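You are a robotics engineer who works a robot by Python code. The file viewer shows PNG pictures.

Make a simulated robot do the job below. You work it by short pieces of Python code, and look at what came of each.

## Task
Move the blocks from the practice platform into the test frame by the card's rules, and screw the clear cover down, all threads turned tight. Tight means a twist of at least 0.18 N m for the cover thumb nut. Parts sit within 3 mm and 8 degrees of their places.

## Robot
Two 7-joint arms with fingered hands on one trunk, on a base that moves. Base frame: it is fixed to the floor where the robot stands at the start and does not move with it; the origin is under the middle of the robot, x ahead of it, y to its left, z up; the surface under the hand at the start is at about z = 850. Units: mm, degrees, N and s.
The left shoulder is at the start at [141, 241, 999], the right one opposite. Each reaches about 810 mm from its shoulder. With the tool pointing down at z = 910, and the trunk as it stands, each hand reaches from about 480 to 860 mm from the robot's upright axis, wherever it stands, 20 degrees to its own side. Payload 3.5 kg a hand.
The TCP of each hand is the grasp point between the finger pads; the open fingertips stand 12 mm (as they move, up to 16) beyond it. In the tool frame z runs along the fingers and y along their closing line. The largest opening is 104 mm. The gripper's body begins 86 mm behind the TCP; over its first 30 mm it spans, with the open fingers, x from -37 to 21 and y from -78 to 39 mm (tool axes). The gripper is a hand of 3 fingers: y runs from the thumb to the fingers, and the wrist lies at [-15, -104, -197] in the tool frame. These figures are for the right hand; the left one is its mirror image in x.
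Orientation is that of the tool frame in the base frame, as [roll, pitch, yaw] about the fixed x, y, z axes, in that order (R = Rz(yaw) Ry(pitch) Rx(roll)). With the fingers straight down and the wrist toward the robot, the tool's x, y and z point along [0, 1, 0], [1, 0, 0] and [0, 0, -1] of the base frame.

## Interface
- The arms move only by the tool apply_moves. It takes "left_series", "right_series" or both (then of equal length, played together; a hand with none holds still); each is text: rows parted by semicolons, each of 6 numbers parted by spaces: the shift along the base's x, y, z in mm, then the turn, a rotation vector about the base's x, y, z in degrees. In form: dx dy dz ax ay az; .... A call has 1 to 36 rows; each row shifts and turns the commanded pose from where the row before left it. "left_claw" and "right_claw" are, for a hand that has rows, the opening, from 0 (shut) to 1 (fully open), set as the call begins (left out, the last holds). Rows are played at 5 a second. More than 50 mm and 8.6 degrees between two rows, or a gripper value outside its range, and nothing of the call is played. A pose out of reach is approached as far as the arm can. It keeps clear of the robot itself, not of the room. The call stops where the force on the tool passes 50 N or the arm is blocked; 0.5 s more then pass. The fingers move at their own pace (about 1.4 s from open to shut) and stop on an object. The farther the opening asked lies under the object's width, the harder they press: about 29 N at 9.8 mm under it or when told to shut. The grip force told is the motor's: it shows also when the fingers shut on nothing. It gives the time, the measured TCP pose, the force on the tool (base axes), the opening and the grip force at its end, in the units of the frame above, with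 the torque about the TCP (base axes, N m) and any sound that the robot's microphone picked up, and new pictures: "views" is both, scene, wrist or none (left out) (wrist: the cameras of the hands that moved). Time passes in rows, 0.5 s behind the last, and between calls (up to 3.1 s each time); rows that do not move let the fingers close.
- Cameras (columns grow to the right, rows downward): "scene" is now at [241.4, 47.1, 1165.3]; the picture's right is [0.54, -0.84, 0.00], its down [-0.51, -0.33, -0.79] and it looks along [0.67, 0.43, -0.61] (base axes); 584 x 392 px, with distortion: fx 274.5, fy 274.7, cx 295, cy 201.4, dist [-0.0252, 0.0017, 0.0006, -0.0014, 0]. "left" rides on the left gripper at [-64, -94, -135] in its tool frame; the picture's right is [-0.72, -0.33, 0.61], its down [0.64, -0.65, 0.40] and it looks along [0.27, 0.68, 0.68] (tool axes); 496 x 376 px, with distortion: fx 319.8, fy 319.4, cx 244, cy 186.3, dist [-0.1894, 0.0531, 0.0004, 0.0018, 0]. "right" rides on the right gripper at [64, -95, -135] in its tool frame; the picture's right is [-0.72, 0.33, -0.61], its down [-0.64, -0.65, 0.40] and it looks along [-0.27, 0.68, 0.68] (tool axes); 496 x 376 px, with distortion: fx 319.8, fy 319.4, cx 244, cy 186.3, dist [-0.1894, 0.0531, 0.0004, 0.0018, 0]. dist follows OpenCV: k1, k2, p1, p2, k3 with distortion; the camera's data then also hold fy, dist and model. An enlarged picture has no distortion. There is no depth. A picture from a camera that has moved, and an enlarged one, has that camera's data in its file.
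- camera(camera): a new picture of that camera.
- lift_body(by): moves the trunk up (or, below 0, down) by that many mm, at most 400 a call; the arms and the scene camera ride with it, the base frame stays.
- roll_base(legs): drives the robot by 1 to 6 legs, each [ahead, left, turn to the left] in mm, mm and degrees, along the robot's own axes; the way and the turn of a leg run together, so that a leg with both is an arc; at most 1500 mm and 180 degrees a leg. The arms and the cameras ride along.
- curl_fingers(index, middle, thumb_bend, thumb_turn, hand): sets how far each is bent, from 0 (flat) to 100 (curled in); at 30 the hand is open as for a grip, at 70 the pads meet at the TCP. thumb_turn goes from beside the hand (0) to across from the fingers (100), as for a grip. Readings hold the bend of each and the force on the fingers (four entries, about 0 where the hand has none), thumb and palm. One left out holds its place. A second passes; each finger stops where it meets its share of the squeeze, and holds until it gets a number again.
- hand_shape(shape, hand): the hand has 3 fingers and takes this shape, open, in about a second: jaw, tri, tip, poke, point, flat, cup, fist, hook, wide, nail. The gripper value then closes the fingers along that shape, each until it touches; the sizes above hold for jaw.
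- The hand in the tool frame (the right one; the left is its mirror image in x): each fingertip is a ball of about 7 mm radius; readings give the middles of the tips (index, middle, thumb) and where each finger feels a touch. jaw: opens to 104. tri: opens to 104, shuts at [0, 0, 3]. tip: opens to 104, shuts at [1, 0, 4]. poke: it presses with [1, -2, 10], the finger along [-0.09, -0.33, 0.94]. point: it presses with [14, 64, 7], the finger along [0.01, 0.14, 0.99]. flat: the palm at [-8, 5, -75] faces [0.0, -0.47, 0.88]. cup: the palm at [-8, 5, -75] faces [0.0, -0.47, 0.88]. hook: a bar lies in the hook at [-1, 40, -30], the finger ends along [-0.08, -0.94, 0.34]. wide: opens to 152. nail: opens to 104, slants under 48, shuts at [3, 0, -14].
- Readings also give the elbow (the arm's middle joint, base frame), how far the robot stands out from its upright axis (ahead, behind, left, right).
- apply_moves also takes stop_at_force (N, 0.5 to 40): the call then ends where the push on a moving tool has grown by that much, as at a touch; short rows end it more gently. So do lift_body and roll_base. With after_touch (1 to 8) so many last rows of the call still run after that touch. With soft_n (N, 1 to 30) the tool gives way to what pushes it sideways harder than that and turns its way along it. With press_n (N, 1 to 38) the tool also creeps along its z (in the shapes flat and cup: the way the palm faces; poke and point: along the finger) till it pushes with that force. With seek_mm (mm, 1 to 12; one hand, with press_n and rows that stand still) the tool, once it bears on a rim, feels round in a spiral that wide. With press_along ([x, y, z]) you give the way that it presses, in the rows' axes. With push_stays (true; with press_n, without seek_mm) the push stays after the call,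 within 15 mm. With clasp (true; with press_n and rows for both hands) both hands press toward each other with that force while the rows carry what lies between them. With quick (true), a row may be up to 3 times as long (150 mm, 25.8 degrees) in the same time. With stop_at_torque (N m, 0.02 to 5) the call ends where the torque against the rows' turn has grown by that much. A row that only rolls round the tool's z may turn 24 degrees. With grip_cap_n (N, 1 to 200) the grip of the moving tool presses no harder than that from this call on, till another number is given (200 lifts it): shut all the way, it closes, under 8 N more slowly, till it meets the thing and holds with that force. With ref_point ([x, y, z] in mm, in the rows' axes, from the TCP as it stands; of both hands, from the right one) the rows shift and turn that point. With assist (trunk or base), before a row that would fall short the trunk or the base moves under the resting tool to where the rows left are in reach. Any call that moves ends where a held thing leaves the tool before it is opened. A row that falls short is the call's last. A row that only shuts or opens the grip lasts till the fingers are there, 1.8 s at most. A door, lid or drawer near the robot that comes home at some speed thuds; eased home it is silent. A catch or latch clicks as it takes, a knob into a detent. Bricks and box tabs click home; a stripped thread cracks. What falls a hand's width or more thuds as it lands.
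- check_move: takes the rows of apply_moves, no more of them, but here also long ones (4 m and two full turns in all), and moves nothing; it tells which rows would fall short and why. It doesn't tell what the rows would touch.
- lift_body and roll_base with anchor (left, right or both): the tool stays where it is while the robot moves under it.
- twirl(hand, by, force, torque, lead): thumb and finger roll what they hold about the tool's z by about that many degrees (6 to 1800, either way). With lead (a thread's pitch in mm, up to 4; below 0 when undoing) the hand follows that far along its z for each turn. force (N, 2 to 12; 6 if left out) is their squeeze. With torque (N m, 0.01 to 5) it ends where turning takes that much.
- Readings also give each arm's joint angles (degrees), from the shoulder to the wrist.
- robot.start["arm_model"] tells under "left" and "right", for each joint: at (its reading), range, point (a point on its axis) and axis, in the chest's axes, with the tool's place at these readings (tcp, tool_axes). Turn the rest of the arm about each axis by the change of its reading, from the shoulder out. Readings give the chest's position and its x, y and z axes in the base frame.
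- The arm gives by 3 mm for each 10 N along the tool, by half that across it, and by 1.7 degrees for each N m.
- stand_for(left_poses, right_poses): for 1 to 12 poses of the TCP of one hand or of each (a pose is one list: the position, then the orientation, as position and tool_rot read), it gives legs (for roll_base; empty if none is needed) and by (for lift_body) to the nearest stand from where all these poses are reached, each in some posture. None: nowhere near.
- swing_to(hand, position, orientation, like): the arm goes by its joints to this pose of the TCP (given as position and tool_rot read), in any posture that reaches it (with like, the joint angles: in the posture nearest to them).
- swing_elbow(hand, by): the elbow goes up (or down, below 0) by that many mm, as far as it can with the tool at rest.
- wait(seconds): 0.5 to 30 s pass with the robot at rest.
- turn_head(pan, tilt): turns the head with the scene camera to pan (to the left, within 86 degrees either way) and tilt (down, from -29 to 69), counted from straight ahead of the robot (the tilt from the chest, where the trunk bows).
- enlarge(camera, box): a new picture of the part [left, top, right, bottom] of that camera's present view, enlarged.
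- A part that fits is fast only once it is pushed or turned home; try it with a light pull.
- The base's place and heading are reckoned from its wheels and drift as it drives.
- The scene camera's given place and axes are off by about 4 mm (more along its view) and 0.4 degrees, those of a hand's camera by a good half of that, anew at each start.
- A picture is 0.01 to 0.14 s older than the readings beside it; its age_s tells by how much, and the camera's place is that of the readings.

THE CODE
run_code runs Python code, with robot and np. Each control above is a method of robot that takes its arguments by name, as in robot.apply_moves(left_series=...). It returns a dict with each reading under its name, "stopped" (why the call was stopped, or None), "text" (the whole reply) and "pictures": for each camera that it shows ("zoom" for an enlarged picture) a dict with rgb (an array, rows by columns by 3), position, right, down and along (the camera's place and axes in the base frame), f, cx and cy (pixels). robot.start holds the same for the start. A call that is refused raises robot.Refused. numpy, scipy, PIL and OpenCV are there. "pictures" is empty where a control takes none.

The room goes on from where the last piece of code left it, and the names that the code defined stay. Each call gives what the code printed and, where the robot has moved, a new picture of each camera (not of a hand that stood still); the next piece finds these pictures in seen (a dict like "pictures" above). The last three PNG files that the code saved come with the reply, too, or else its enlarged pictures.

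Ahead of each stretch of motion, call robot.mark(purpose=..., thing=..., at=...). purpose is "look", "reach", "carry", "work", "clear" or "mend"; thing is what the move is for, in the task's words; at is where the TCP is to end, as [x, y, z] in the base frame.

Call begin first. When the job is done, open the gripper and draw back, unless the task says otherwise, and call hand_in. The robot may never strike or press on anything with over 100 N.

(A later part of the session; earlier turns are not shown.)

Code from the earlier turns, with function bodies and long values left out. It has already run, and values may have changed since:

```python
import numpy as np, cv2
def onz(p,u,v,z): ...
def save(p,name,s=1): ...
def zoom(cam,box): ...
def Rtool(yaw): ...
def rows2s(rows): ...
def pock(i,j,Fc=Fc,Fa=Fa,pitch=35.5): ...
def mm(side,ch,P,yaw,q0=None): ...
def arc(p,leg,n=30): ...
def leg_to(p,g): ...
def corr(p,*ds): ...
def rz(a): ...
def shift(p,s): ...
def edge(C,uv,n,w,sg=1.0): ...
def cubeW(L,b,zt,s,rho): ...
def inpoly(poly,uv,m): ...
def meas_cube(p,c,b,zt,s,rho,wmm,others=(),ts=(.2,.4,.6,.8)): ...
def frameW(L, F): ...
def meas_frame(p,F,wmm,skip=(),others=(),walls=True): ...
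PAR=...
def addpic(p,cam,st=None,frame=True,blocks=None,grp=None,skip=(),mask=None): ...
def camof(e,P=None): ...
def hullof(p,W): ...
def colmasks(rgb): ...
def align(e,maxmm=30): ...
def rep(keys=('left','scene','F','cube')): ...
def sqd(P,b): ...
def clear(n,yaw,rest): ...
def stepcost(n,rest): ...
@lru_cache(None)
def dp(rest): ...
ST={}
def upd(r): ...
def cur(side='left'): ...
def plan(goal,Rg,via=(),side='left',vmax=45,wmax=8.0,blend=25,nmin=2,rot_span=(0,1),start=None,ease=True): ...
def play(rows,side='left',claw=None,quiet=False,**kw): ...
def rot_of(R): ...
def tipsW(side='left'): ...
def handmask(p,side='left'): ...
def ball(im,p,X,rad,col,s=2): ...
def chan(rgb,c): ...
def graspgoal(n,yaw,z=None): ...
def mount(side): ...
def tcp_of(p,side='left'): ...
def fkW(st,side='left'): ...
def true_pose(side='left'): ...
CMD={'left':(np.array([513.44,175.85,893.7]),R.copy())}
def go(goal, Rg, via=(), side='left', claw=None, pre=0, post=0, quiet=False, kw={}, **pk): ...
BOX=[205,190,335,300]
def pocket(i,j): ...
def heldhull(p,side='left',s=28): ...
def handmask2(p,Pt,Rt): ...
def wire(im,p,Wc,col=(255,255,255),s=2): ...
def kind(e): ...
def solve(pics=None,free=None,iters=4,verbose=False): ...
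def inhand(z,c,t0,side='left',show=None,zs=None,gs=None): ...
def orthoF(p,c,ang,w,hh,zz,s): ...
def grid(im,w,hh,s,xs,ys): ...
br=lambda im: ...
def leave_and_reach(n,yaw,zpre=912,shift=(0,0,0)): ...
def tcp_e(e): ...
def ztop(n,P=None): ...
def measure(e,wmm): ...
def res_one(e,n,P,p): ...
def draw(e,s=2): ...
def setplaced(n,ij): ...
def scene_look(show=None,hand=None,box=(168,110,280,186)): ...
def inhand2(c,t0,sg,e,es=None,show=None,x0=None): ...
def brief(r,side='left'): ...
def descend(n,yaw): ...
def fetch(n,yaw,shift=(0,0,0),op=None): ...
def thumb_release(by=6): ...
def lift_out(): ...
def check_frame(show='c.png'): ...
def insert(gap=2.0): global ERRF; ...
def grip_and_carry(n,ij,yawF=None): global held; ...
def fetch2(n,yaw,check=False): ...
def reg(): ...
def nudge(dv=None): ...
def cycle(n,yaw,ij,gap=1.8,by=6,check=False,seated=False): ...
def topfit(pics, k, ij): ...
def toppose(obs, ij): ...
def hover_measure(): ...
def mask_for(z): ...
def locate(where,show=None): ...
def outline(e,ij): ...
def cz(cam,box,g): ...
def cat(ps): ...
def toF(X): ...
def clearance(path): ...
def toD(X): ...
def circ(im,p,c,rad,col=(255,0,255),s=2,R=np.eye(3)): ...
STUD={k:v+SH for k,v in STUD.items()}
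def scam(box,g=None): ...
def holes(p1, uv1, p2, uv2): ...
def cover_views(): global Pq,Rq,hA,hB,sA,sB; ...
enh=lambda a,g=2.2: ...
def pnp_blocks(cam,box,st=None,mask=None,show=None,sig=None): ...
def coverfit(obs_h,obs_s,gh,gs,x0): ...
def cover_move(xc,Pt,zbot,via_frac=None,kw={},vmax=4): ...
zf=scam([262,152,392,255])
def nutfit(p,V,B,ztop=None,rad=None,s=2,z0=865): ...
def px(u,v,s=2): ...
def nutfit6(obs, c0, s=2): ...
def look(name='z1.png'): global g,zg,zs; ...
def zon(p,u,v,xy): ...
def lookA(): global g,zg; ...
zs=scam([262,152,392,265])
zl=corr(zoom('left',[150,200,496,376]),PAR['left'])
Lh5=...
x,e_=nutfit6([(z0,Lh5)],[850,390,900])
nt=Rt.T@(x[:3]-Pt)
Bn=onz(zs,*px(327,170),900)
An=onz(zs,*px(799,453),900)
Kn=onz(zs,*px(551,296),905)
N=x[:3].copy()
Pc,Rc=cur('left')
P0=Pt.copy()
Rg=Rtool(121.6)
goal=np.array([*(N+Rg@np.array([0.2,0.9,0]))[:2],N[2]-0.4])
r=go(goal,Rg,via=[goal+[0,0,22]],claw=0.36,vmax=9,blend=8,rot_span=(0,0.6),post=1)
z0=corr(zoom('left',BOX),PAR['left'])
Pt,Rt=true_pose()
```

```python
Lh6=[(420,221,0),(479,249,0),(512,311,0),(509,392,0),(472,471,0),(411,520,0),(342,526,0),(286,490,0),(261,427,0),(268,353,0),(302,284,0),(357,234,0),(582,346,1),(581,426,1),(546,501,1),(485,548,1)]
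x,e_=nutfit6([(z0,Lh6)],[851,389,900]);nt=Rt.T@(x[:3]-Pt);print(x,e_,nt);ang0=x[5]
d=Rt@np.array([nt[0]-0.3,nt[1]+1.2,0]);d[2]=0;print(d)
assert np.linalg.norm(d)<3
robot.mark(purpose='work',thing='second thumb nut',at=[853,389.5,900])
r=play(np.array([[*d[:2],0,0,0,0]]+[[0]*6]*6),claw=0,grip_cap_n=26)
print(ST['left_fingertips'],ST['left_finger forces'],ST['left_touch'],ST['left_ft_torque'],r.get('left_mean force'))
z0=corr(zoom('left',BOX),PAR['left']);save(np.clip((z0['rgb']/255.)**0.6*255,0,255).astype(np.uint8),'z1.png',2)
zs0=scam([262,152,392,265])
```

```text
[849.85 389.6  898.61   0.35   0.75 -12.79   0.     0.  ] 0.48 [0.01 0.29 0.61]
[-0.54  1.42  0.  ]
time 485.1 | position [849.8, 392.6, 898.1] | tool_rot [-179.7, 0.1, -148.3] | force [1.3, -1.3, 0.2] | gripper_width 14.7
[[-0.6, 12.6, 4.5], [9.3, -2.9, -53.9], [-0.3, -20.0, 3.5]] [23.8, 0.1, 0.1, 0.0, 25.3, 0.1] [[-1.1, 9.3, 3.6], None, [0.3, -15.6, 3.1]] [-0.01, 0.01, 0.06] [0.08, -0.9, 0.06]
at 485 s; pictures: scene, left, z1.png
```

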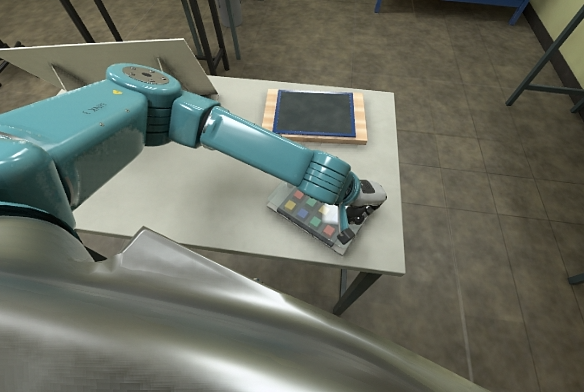

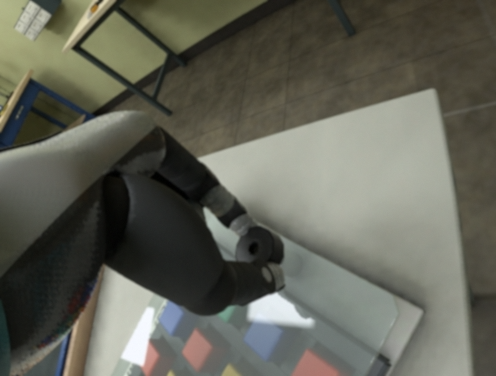

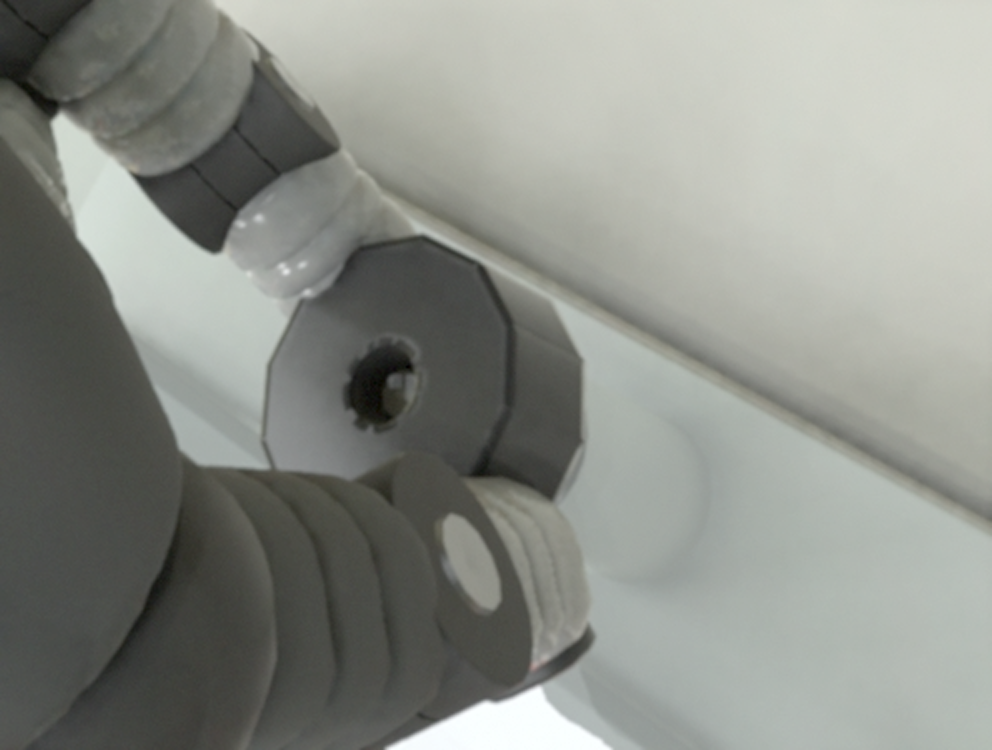

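```python
r=play(np.array([[0,0,0,0,0,-1.0]]*14),stop_at_torque=0.18)
print(ST['left_fingertips'],ST['left_finger forces'],ST['left_touch'],ST['left_ft_torque'])
z0=corr(zoom('left',BOX),PAR['left']);save(np.clip((z0['rgb']/255.)**0.6*255,0,255).astype(np.uint8),'z1.png',2)
Pt,Rt=true_pose();print(Pt)
zs=scam([262,152,392,265]); save(zs,'z2.png',2)
```

```text
time 488.6 | position [849.7, 391.8, 897.9] | tool_rot [-179.9, 0.0, -157.5] | force [0.9, 0.3, 0.2] | gripper_width 14.7
   >> stopped in row 11 (left hand): the torque grew by the amount asked; the commanded pose is now the measured one
[[-1.1, 13.2, 4.5], [8.0, -1.9, -58.6], [-3.6, -20.1, 2.9]] [26.5, 0.0, 0.0, 0.0, 27.3, 0.0] [[-2.2, 9.2, 4.1], None, [-0.6, -15.5, 3.4]] [0.0, 0.03, 0.24]
[851.   390.46 899.41]
at 489 s; pictures: scene, left, z1.png, z2.png
```

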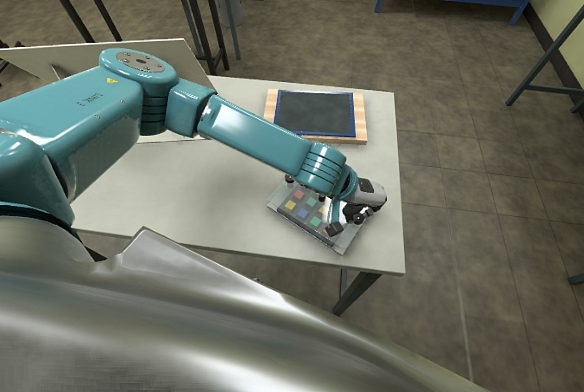

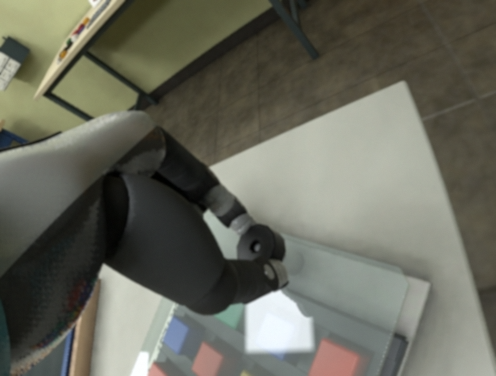

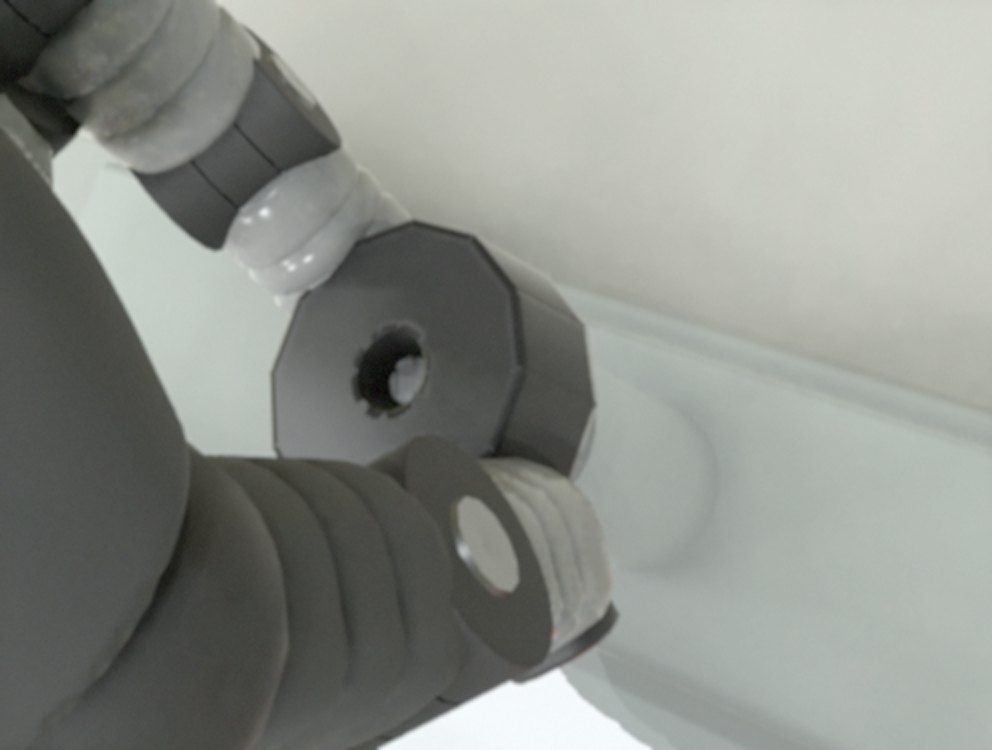

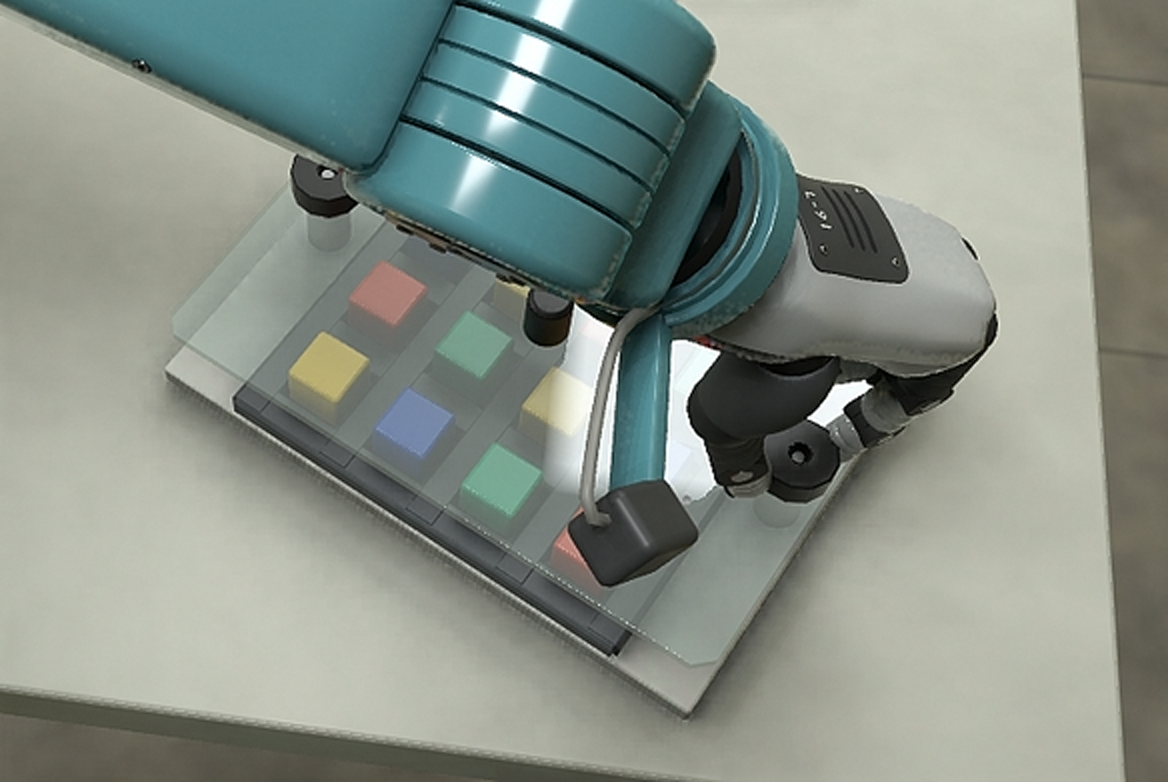

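```python
Lh7=[(414,220,0),(474,236,0),(517,289,0),(525,368,0),(498,449,0),(270,374,0),(275,446,0),(584,326,1),(597,403,1),(570,481,1)]
x,e_=nutfit6([(z0,Lh7)],[851,389,900]);nt=Rt.T@(x[:3]-Pt);print(x,e_,nt,ang0%30,x[5]%30)
print(ST['text'])
```

```text
[851.95 390.49 898.85   0.73   1.08  16.56   0.     0.  ] 0.39 [-0.89 -0.34  0.55] 17.21426177087195 16.560065174992207
time: 488.6
left_position: [849.7, 391.8, 897.9]
left_tool_rot: [-179.9, 0.0, -157.5]
left_force: [0.9, 0.3, 0.2]
left_ft_torque: [0.0, 0.03, 0.24]
left_gripper_width: 14.7
left_finger_force: 26.3
left_shape: tip
left_bend: [64.0, 100.0, 61.0, 100.0]
left_finger forces: [26.5, 0.0, 0.0, 0.0, 27.3, 0.0]
left_fingertips: [[-1.1, 13.2, 4.5], [8.0, -1.9, -58.6], [-3.6, -20.1, 2.9]]
left_touch: [[-2.2, 9.2, 4.1], -, [-0.6, -15.5, 3.4]]
left_joint angles: [71.4, 28.7, -104.2, 106.6, 33.4, -46.0, 52.4]
left_elbow: [835.6, 27.7, 1190.5]
right_position: [979.3, 753.6, 1487.1]
right_tool_rot: [179.9, -0.4, -109.7]
right_force: [-0.2, 0.0, 0.1]
right_ft_torque: [0.01, 0.01, -0.01]
right_gripper_width: 104.0
right_finger_force: 0.0
right_shape: jaw
right_bend: [30.0, 30.0, 30.0, 97.0]
right_finger forces: [0.0, 0.1, 0.1, 0.0, 0.1, 0.0]
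right_fingertips: [[5.9, 58.1, 2.6], [-11.6, 59.4, 4.9], [-0.1, -58.7, 1.9]]
right_joint angles: [136.6, 53.7, -69.3, 78.8, 88.8, -115.4, 25.8]
right_elbow: [1224.3, 771.6, 1445.8]
left joints allow a turn about the tool's z of: [20.0, -150.0]
trunk travel left (down, up): [-396.0, 358.0]
robot x, y, heading: [1238.0, 268.9, 160.4]
stands out: [482.0, 240.0, 425.0, 536.0]
chest position: [1216.9, 276.6, 1301.9]
chest axes: [[-0.9401, 0.335, -0.0634], [-0.3357, -0.942, 0.0], [-0.0597, 0.0213, 0.998]]
head pan, tilt: [25.0, 60.0]
stops so far: 1
stopped in row 11 (left hand): the torque grew by the amount asked; the commanded pose is now the measured one
at 489 s; pictures: none, as the robot has not moved
```

```python
robot.mark(purpose='clear',thing='second thumb nut',at=[850,150,1050])
r=play(np.zeros((2,6)),claw=0.4)
print(ST['left_fingertips'],ST['left_finger forces'],ST['left_ft_torque'])
Pc,Rc=cur('left');CMD['left']=(Pc,Rc)
goal=np.array([850,150,1050.]);Rg=Rtool(135);via=[Pc+[0,0,90]]
rows=plan(goal,Rg,via=via,start=CMD['left'],blend=50,vmax=40,rot_span=(0.25,1))
t=robot.check_move(left_series=rows2s(rows))['text'];print(len(rows),t)
if 'every row is in reach' in t and max(ST['left_finger forces'])<1:
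    r=go(goal,Rg,via=via,blend=50,vmax=40,rot_span=(0.25,1),claw=1.0)
zs=scam([255,150,392,265]); save(zs,'z1.png',2)
```

```text
time 490.1 | position [849.6, 391.9, 897.9] | tool_rot [-179.9, 0.1, -157.9] | force [-0.1, -0.8, 0.0] | gripper_width 42.3
[[0.6, 28.0, 3.4], [7.9, -3.8, -48.3], [0.2, -29.4, 3.0]] [0.0, 0.1, 0.1, 0.0, 0.0, 0.1] [-0.03, 0.02, 0.02]
11 left hand would fall short: row 9, 10, 11 (row 9: joint 4 at its end (1 is at the shoulder); short by 35.0 mm and 3.0 degrees; the last pose is in reach with the trunk moved by 50.0 mm; with assist the robot looks for a place from which the rows are in reach)
left fingertips at the last pose, as now bent (base frame): [[831.0, 170.0, 1047.0], [848.0, 142.0, 1099.0], [871.0, 130.0, 1048.0]]
at 490 s; pictures: scene, left, z1.png
```

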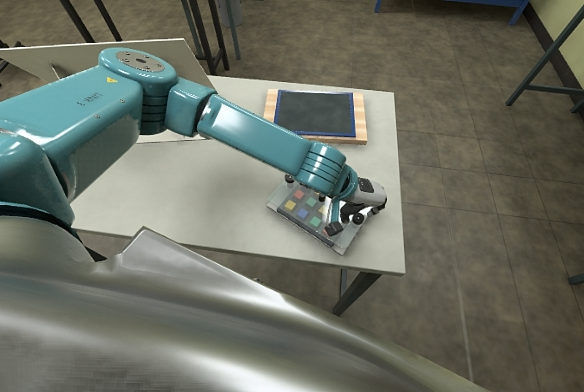

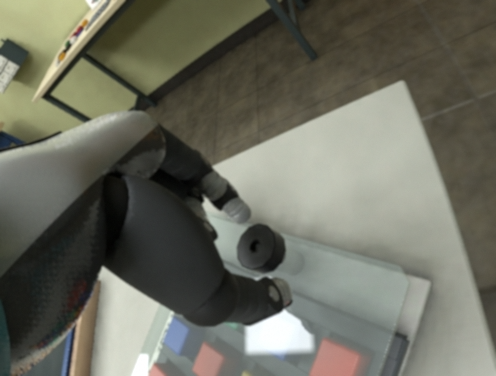

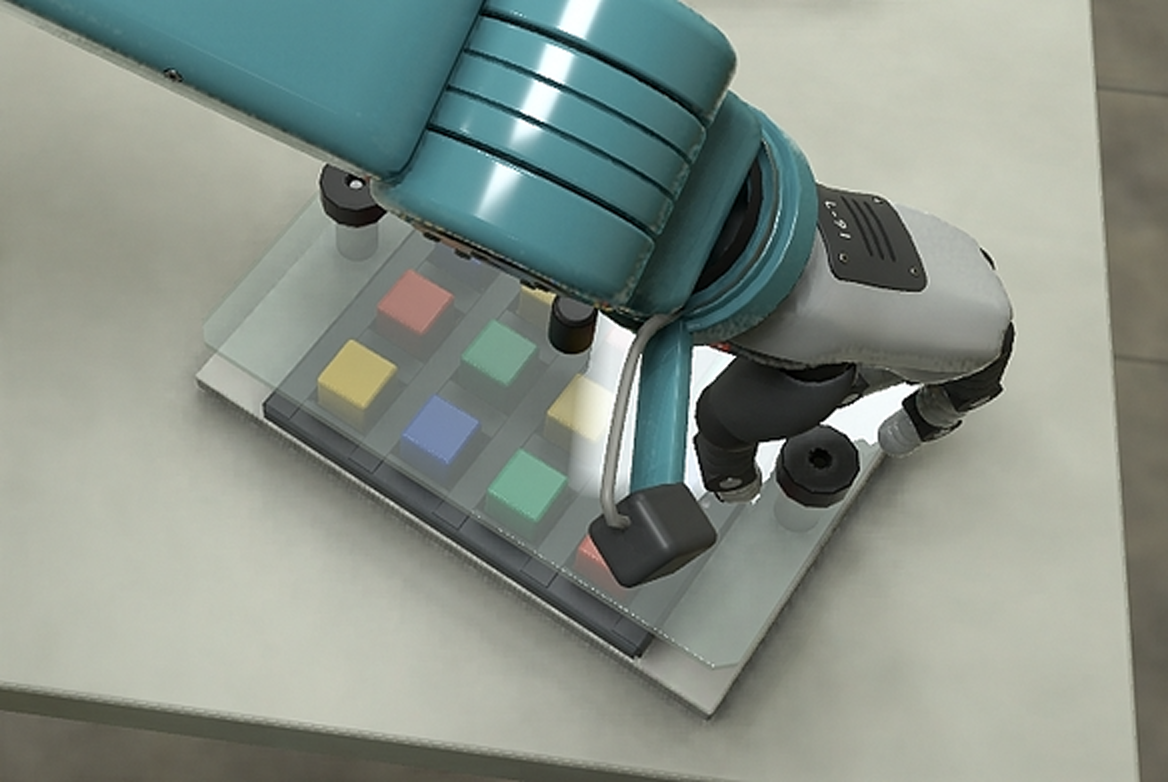

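```python
goal=np.array([770,120,1010.]);Rg=Rtool(130);via=[Pc+[0,0,85]]
rows=plan(goal,Rg,via=via,start=CMD['left'],blend=45,vmax=40,rot_span=(0.25,1))
t=robot.check_move(left_series=rows2s(rows))['text'];print(len(rows),t)
if 'every row is in reach' in t:
    robot.mark(purpose='clear',thing='second thumb nut',at=[770,120,1010])
    r=go(goal,Rg,via=via,blend=45,vmax=40,rot_span=(0.25,1),claw=1.0)
zs=scam([255,150,392,265]); save(zs,'z1.png',2)
zB=scam([276,165,306,191]);zA=scam([343,206,373,232])
save(np.clip((cat([zB,zA])/255.)**0.6*255,0,255).astype(np.uint8),'z2.png',1)
```

```text
11 every row is in reach
left fingertips at the last pose, as now bent (base frame): [[753.0, 142.0, 1007.0], [767.0, 112.0, 1059.0], [789.0, 98.0, 1008.0]]
time 492.7 | position [770.7, 120.7, 1012.7] | tool_rot [-179.9, 0.1, -140.3] | force [-0.1, -0.7, 0.5] | gripper_width 101.7
at 493 s; pictures: scene, left, z1.png, z2.png
```

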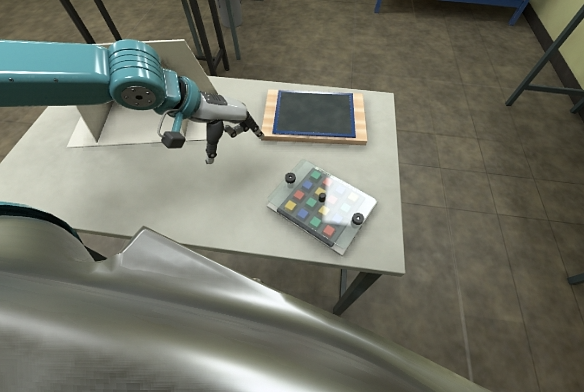

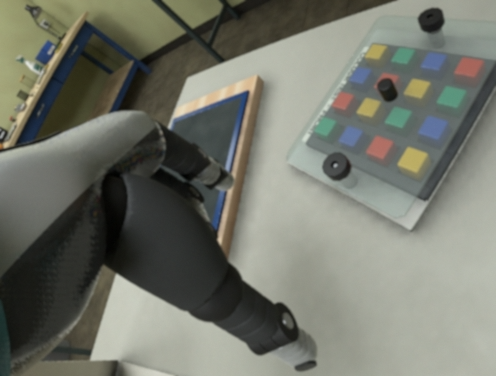

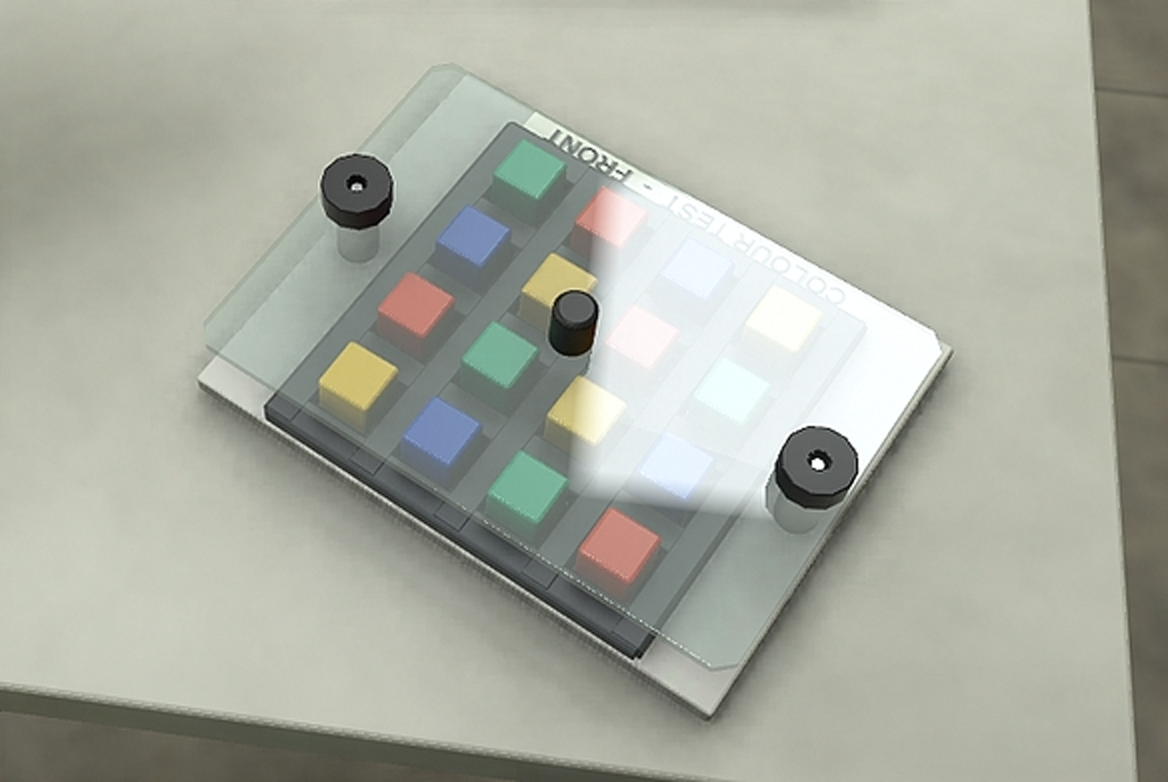

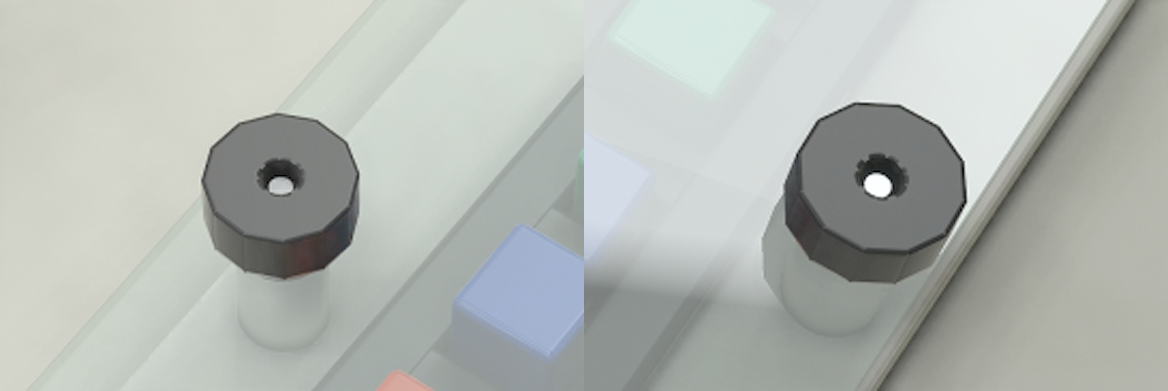

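```python
LB=[(279,113,0),(319,119,0),(348,143,0),(360,177,0),(351,211,0),(323,235,0),(283,244,0),(243,237,0),(212,214,0),(201,180,0),(211,146,0),(240,122,0)]
print('B',nutfit(zB,[l[:2] for l in LB],{},ztop=900,s=1,z0=900))
LA=[(858,102),(899,105),(937,126),(962,160),(967,198),(950,231),(913,251),(871,250),(830,230),(803,195),(799,155),(820,120)]
print('A',nutfit(zA,[(u-584,v) for u,v in LA],{},ztop=900,s=1,z0=900))
zl=zoom('left',[270,0,496,235]); save(zl,'z1.png',2)
za=zoom('left',[405,0,460,50]); zb=zoom('left',[312,142,367,192])
save(np.clip((cat([za,zb])/255.)**0.6*255,0,255).astype(np.uint8),'z2.png',1)
```

```text
B (array([758.26, 227.41, 900.  ,  13.11,   7.08,  11.  ]), 0.7)
A (array([853.82, 389.41, 900.  ,  12.65,  18.68,  11.  ]), 1.12)
at 493 s; pictures: z1.png, z2.png
```

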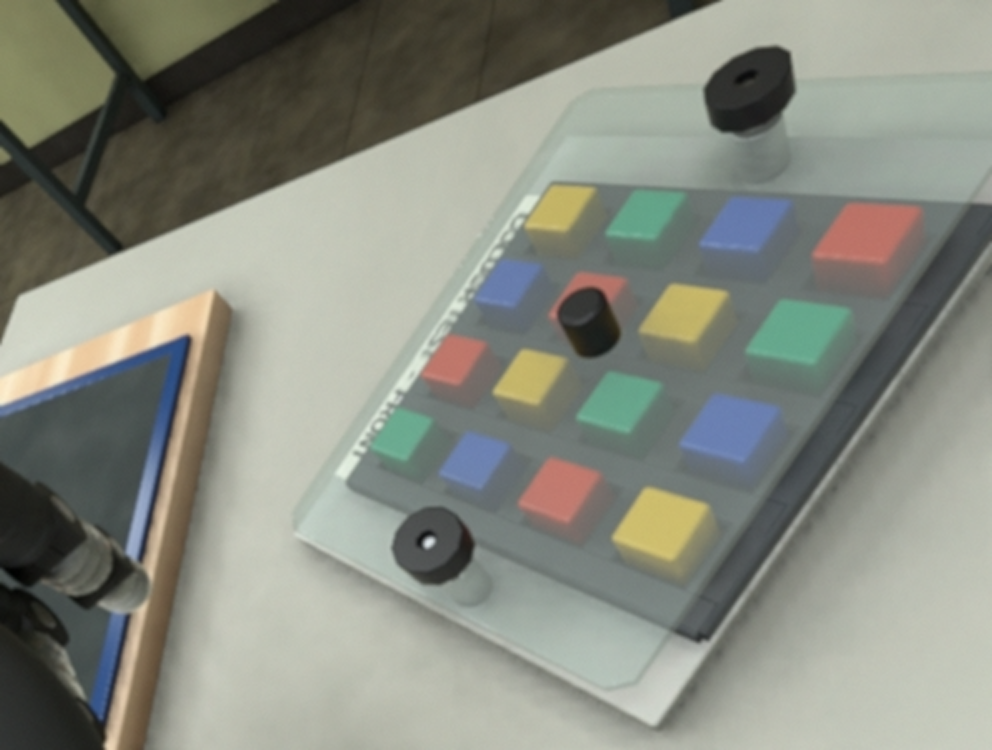

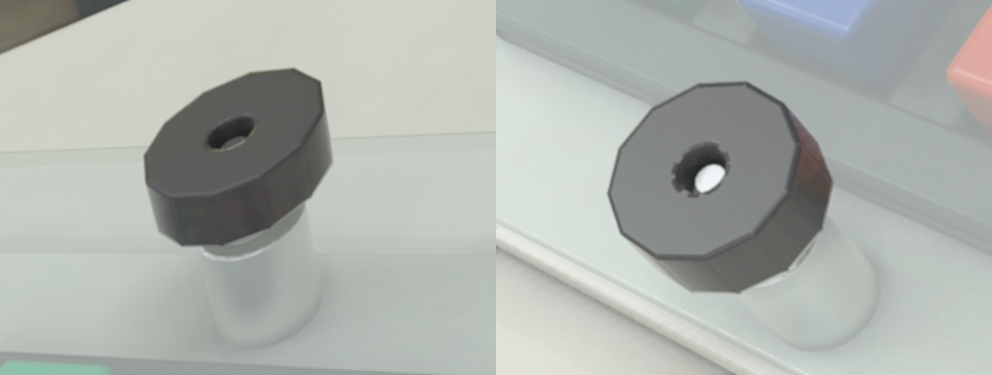

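Request:
hand_in()

```text
Handed in.
```

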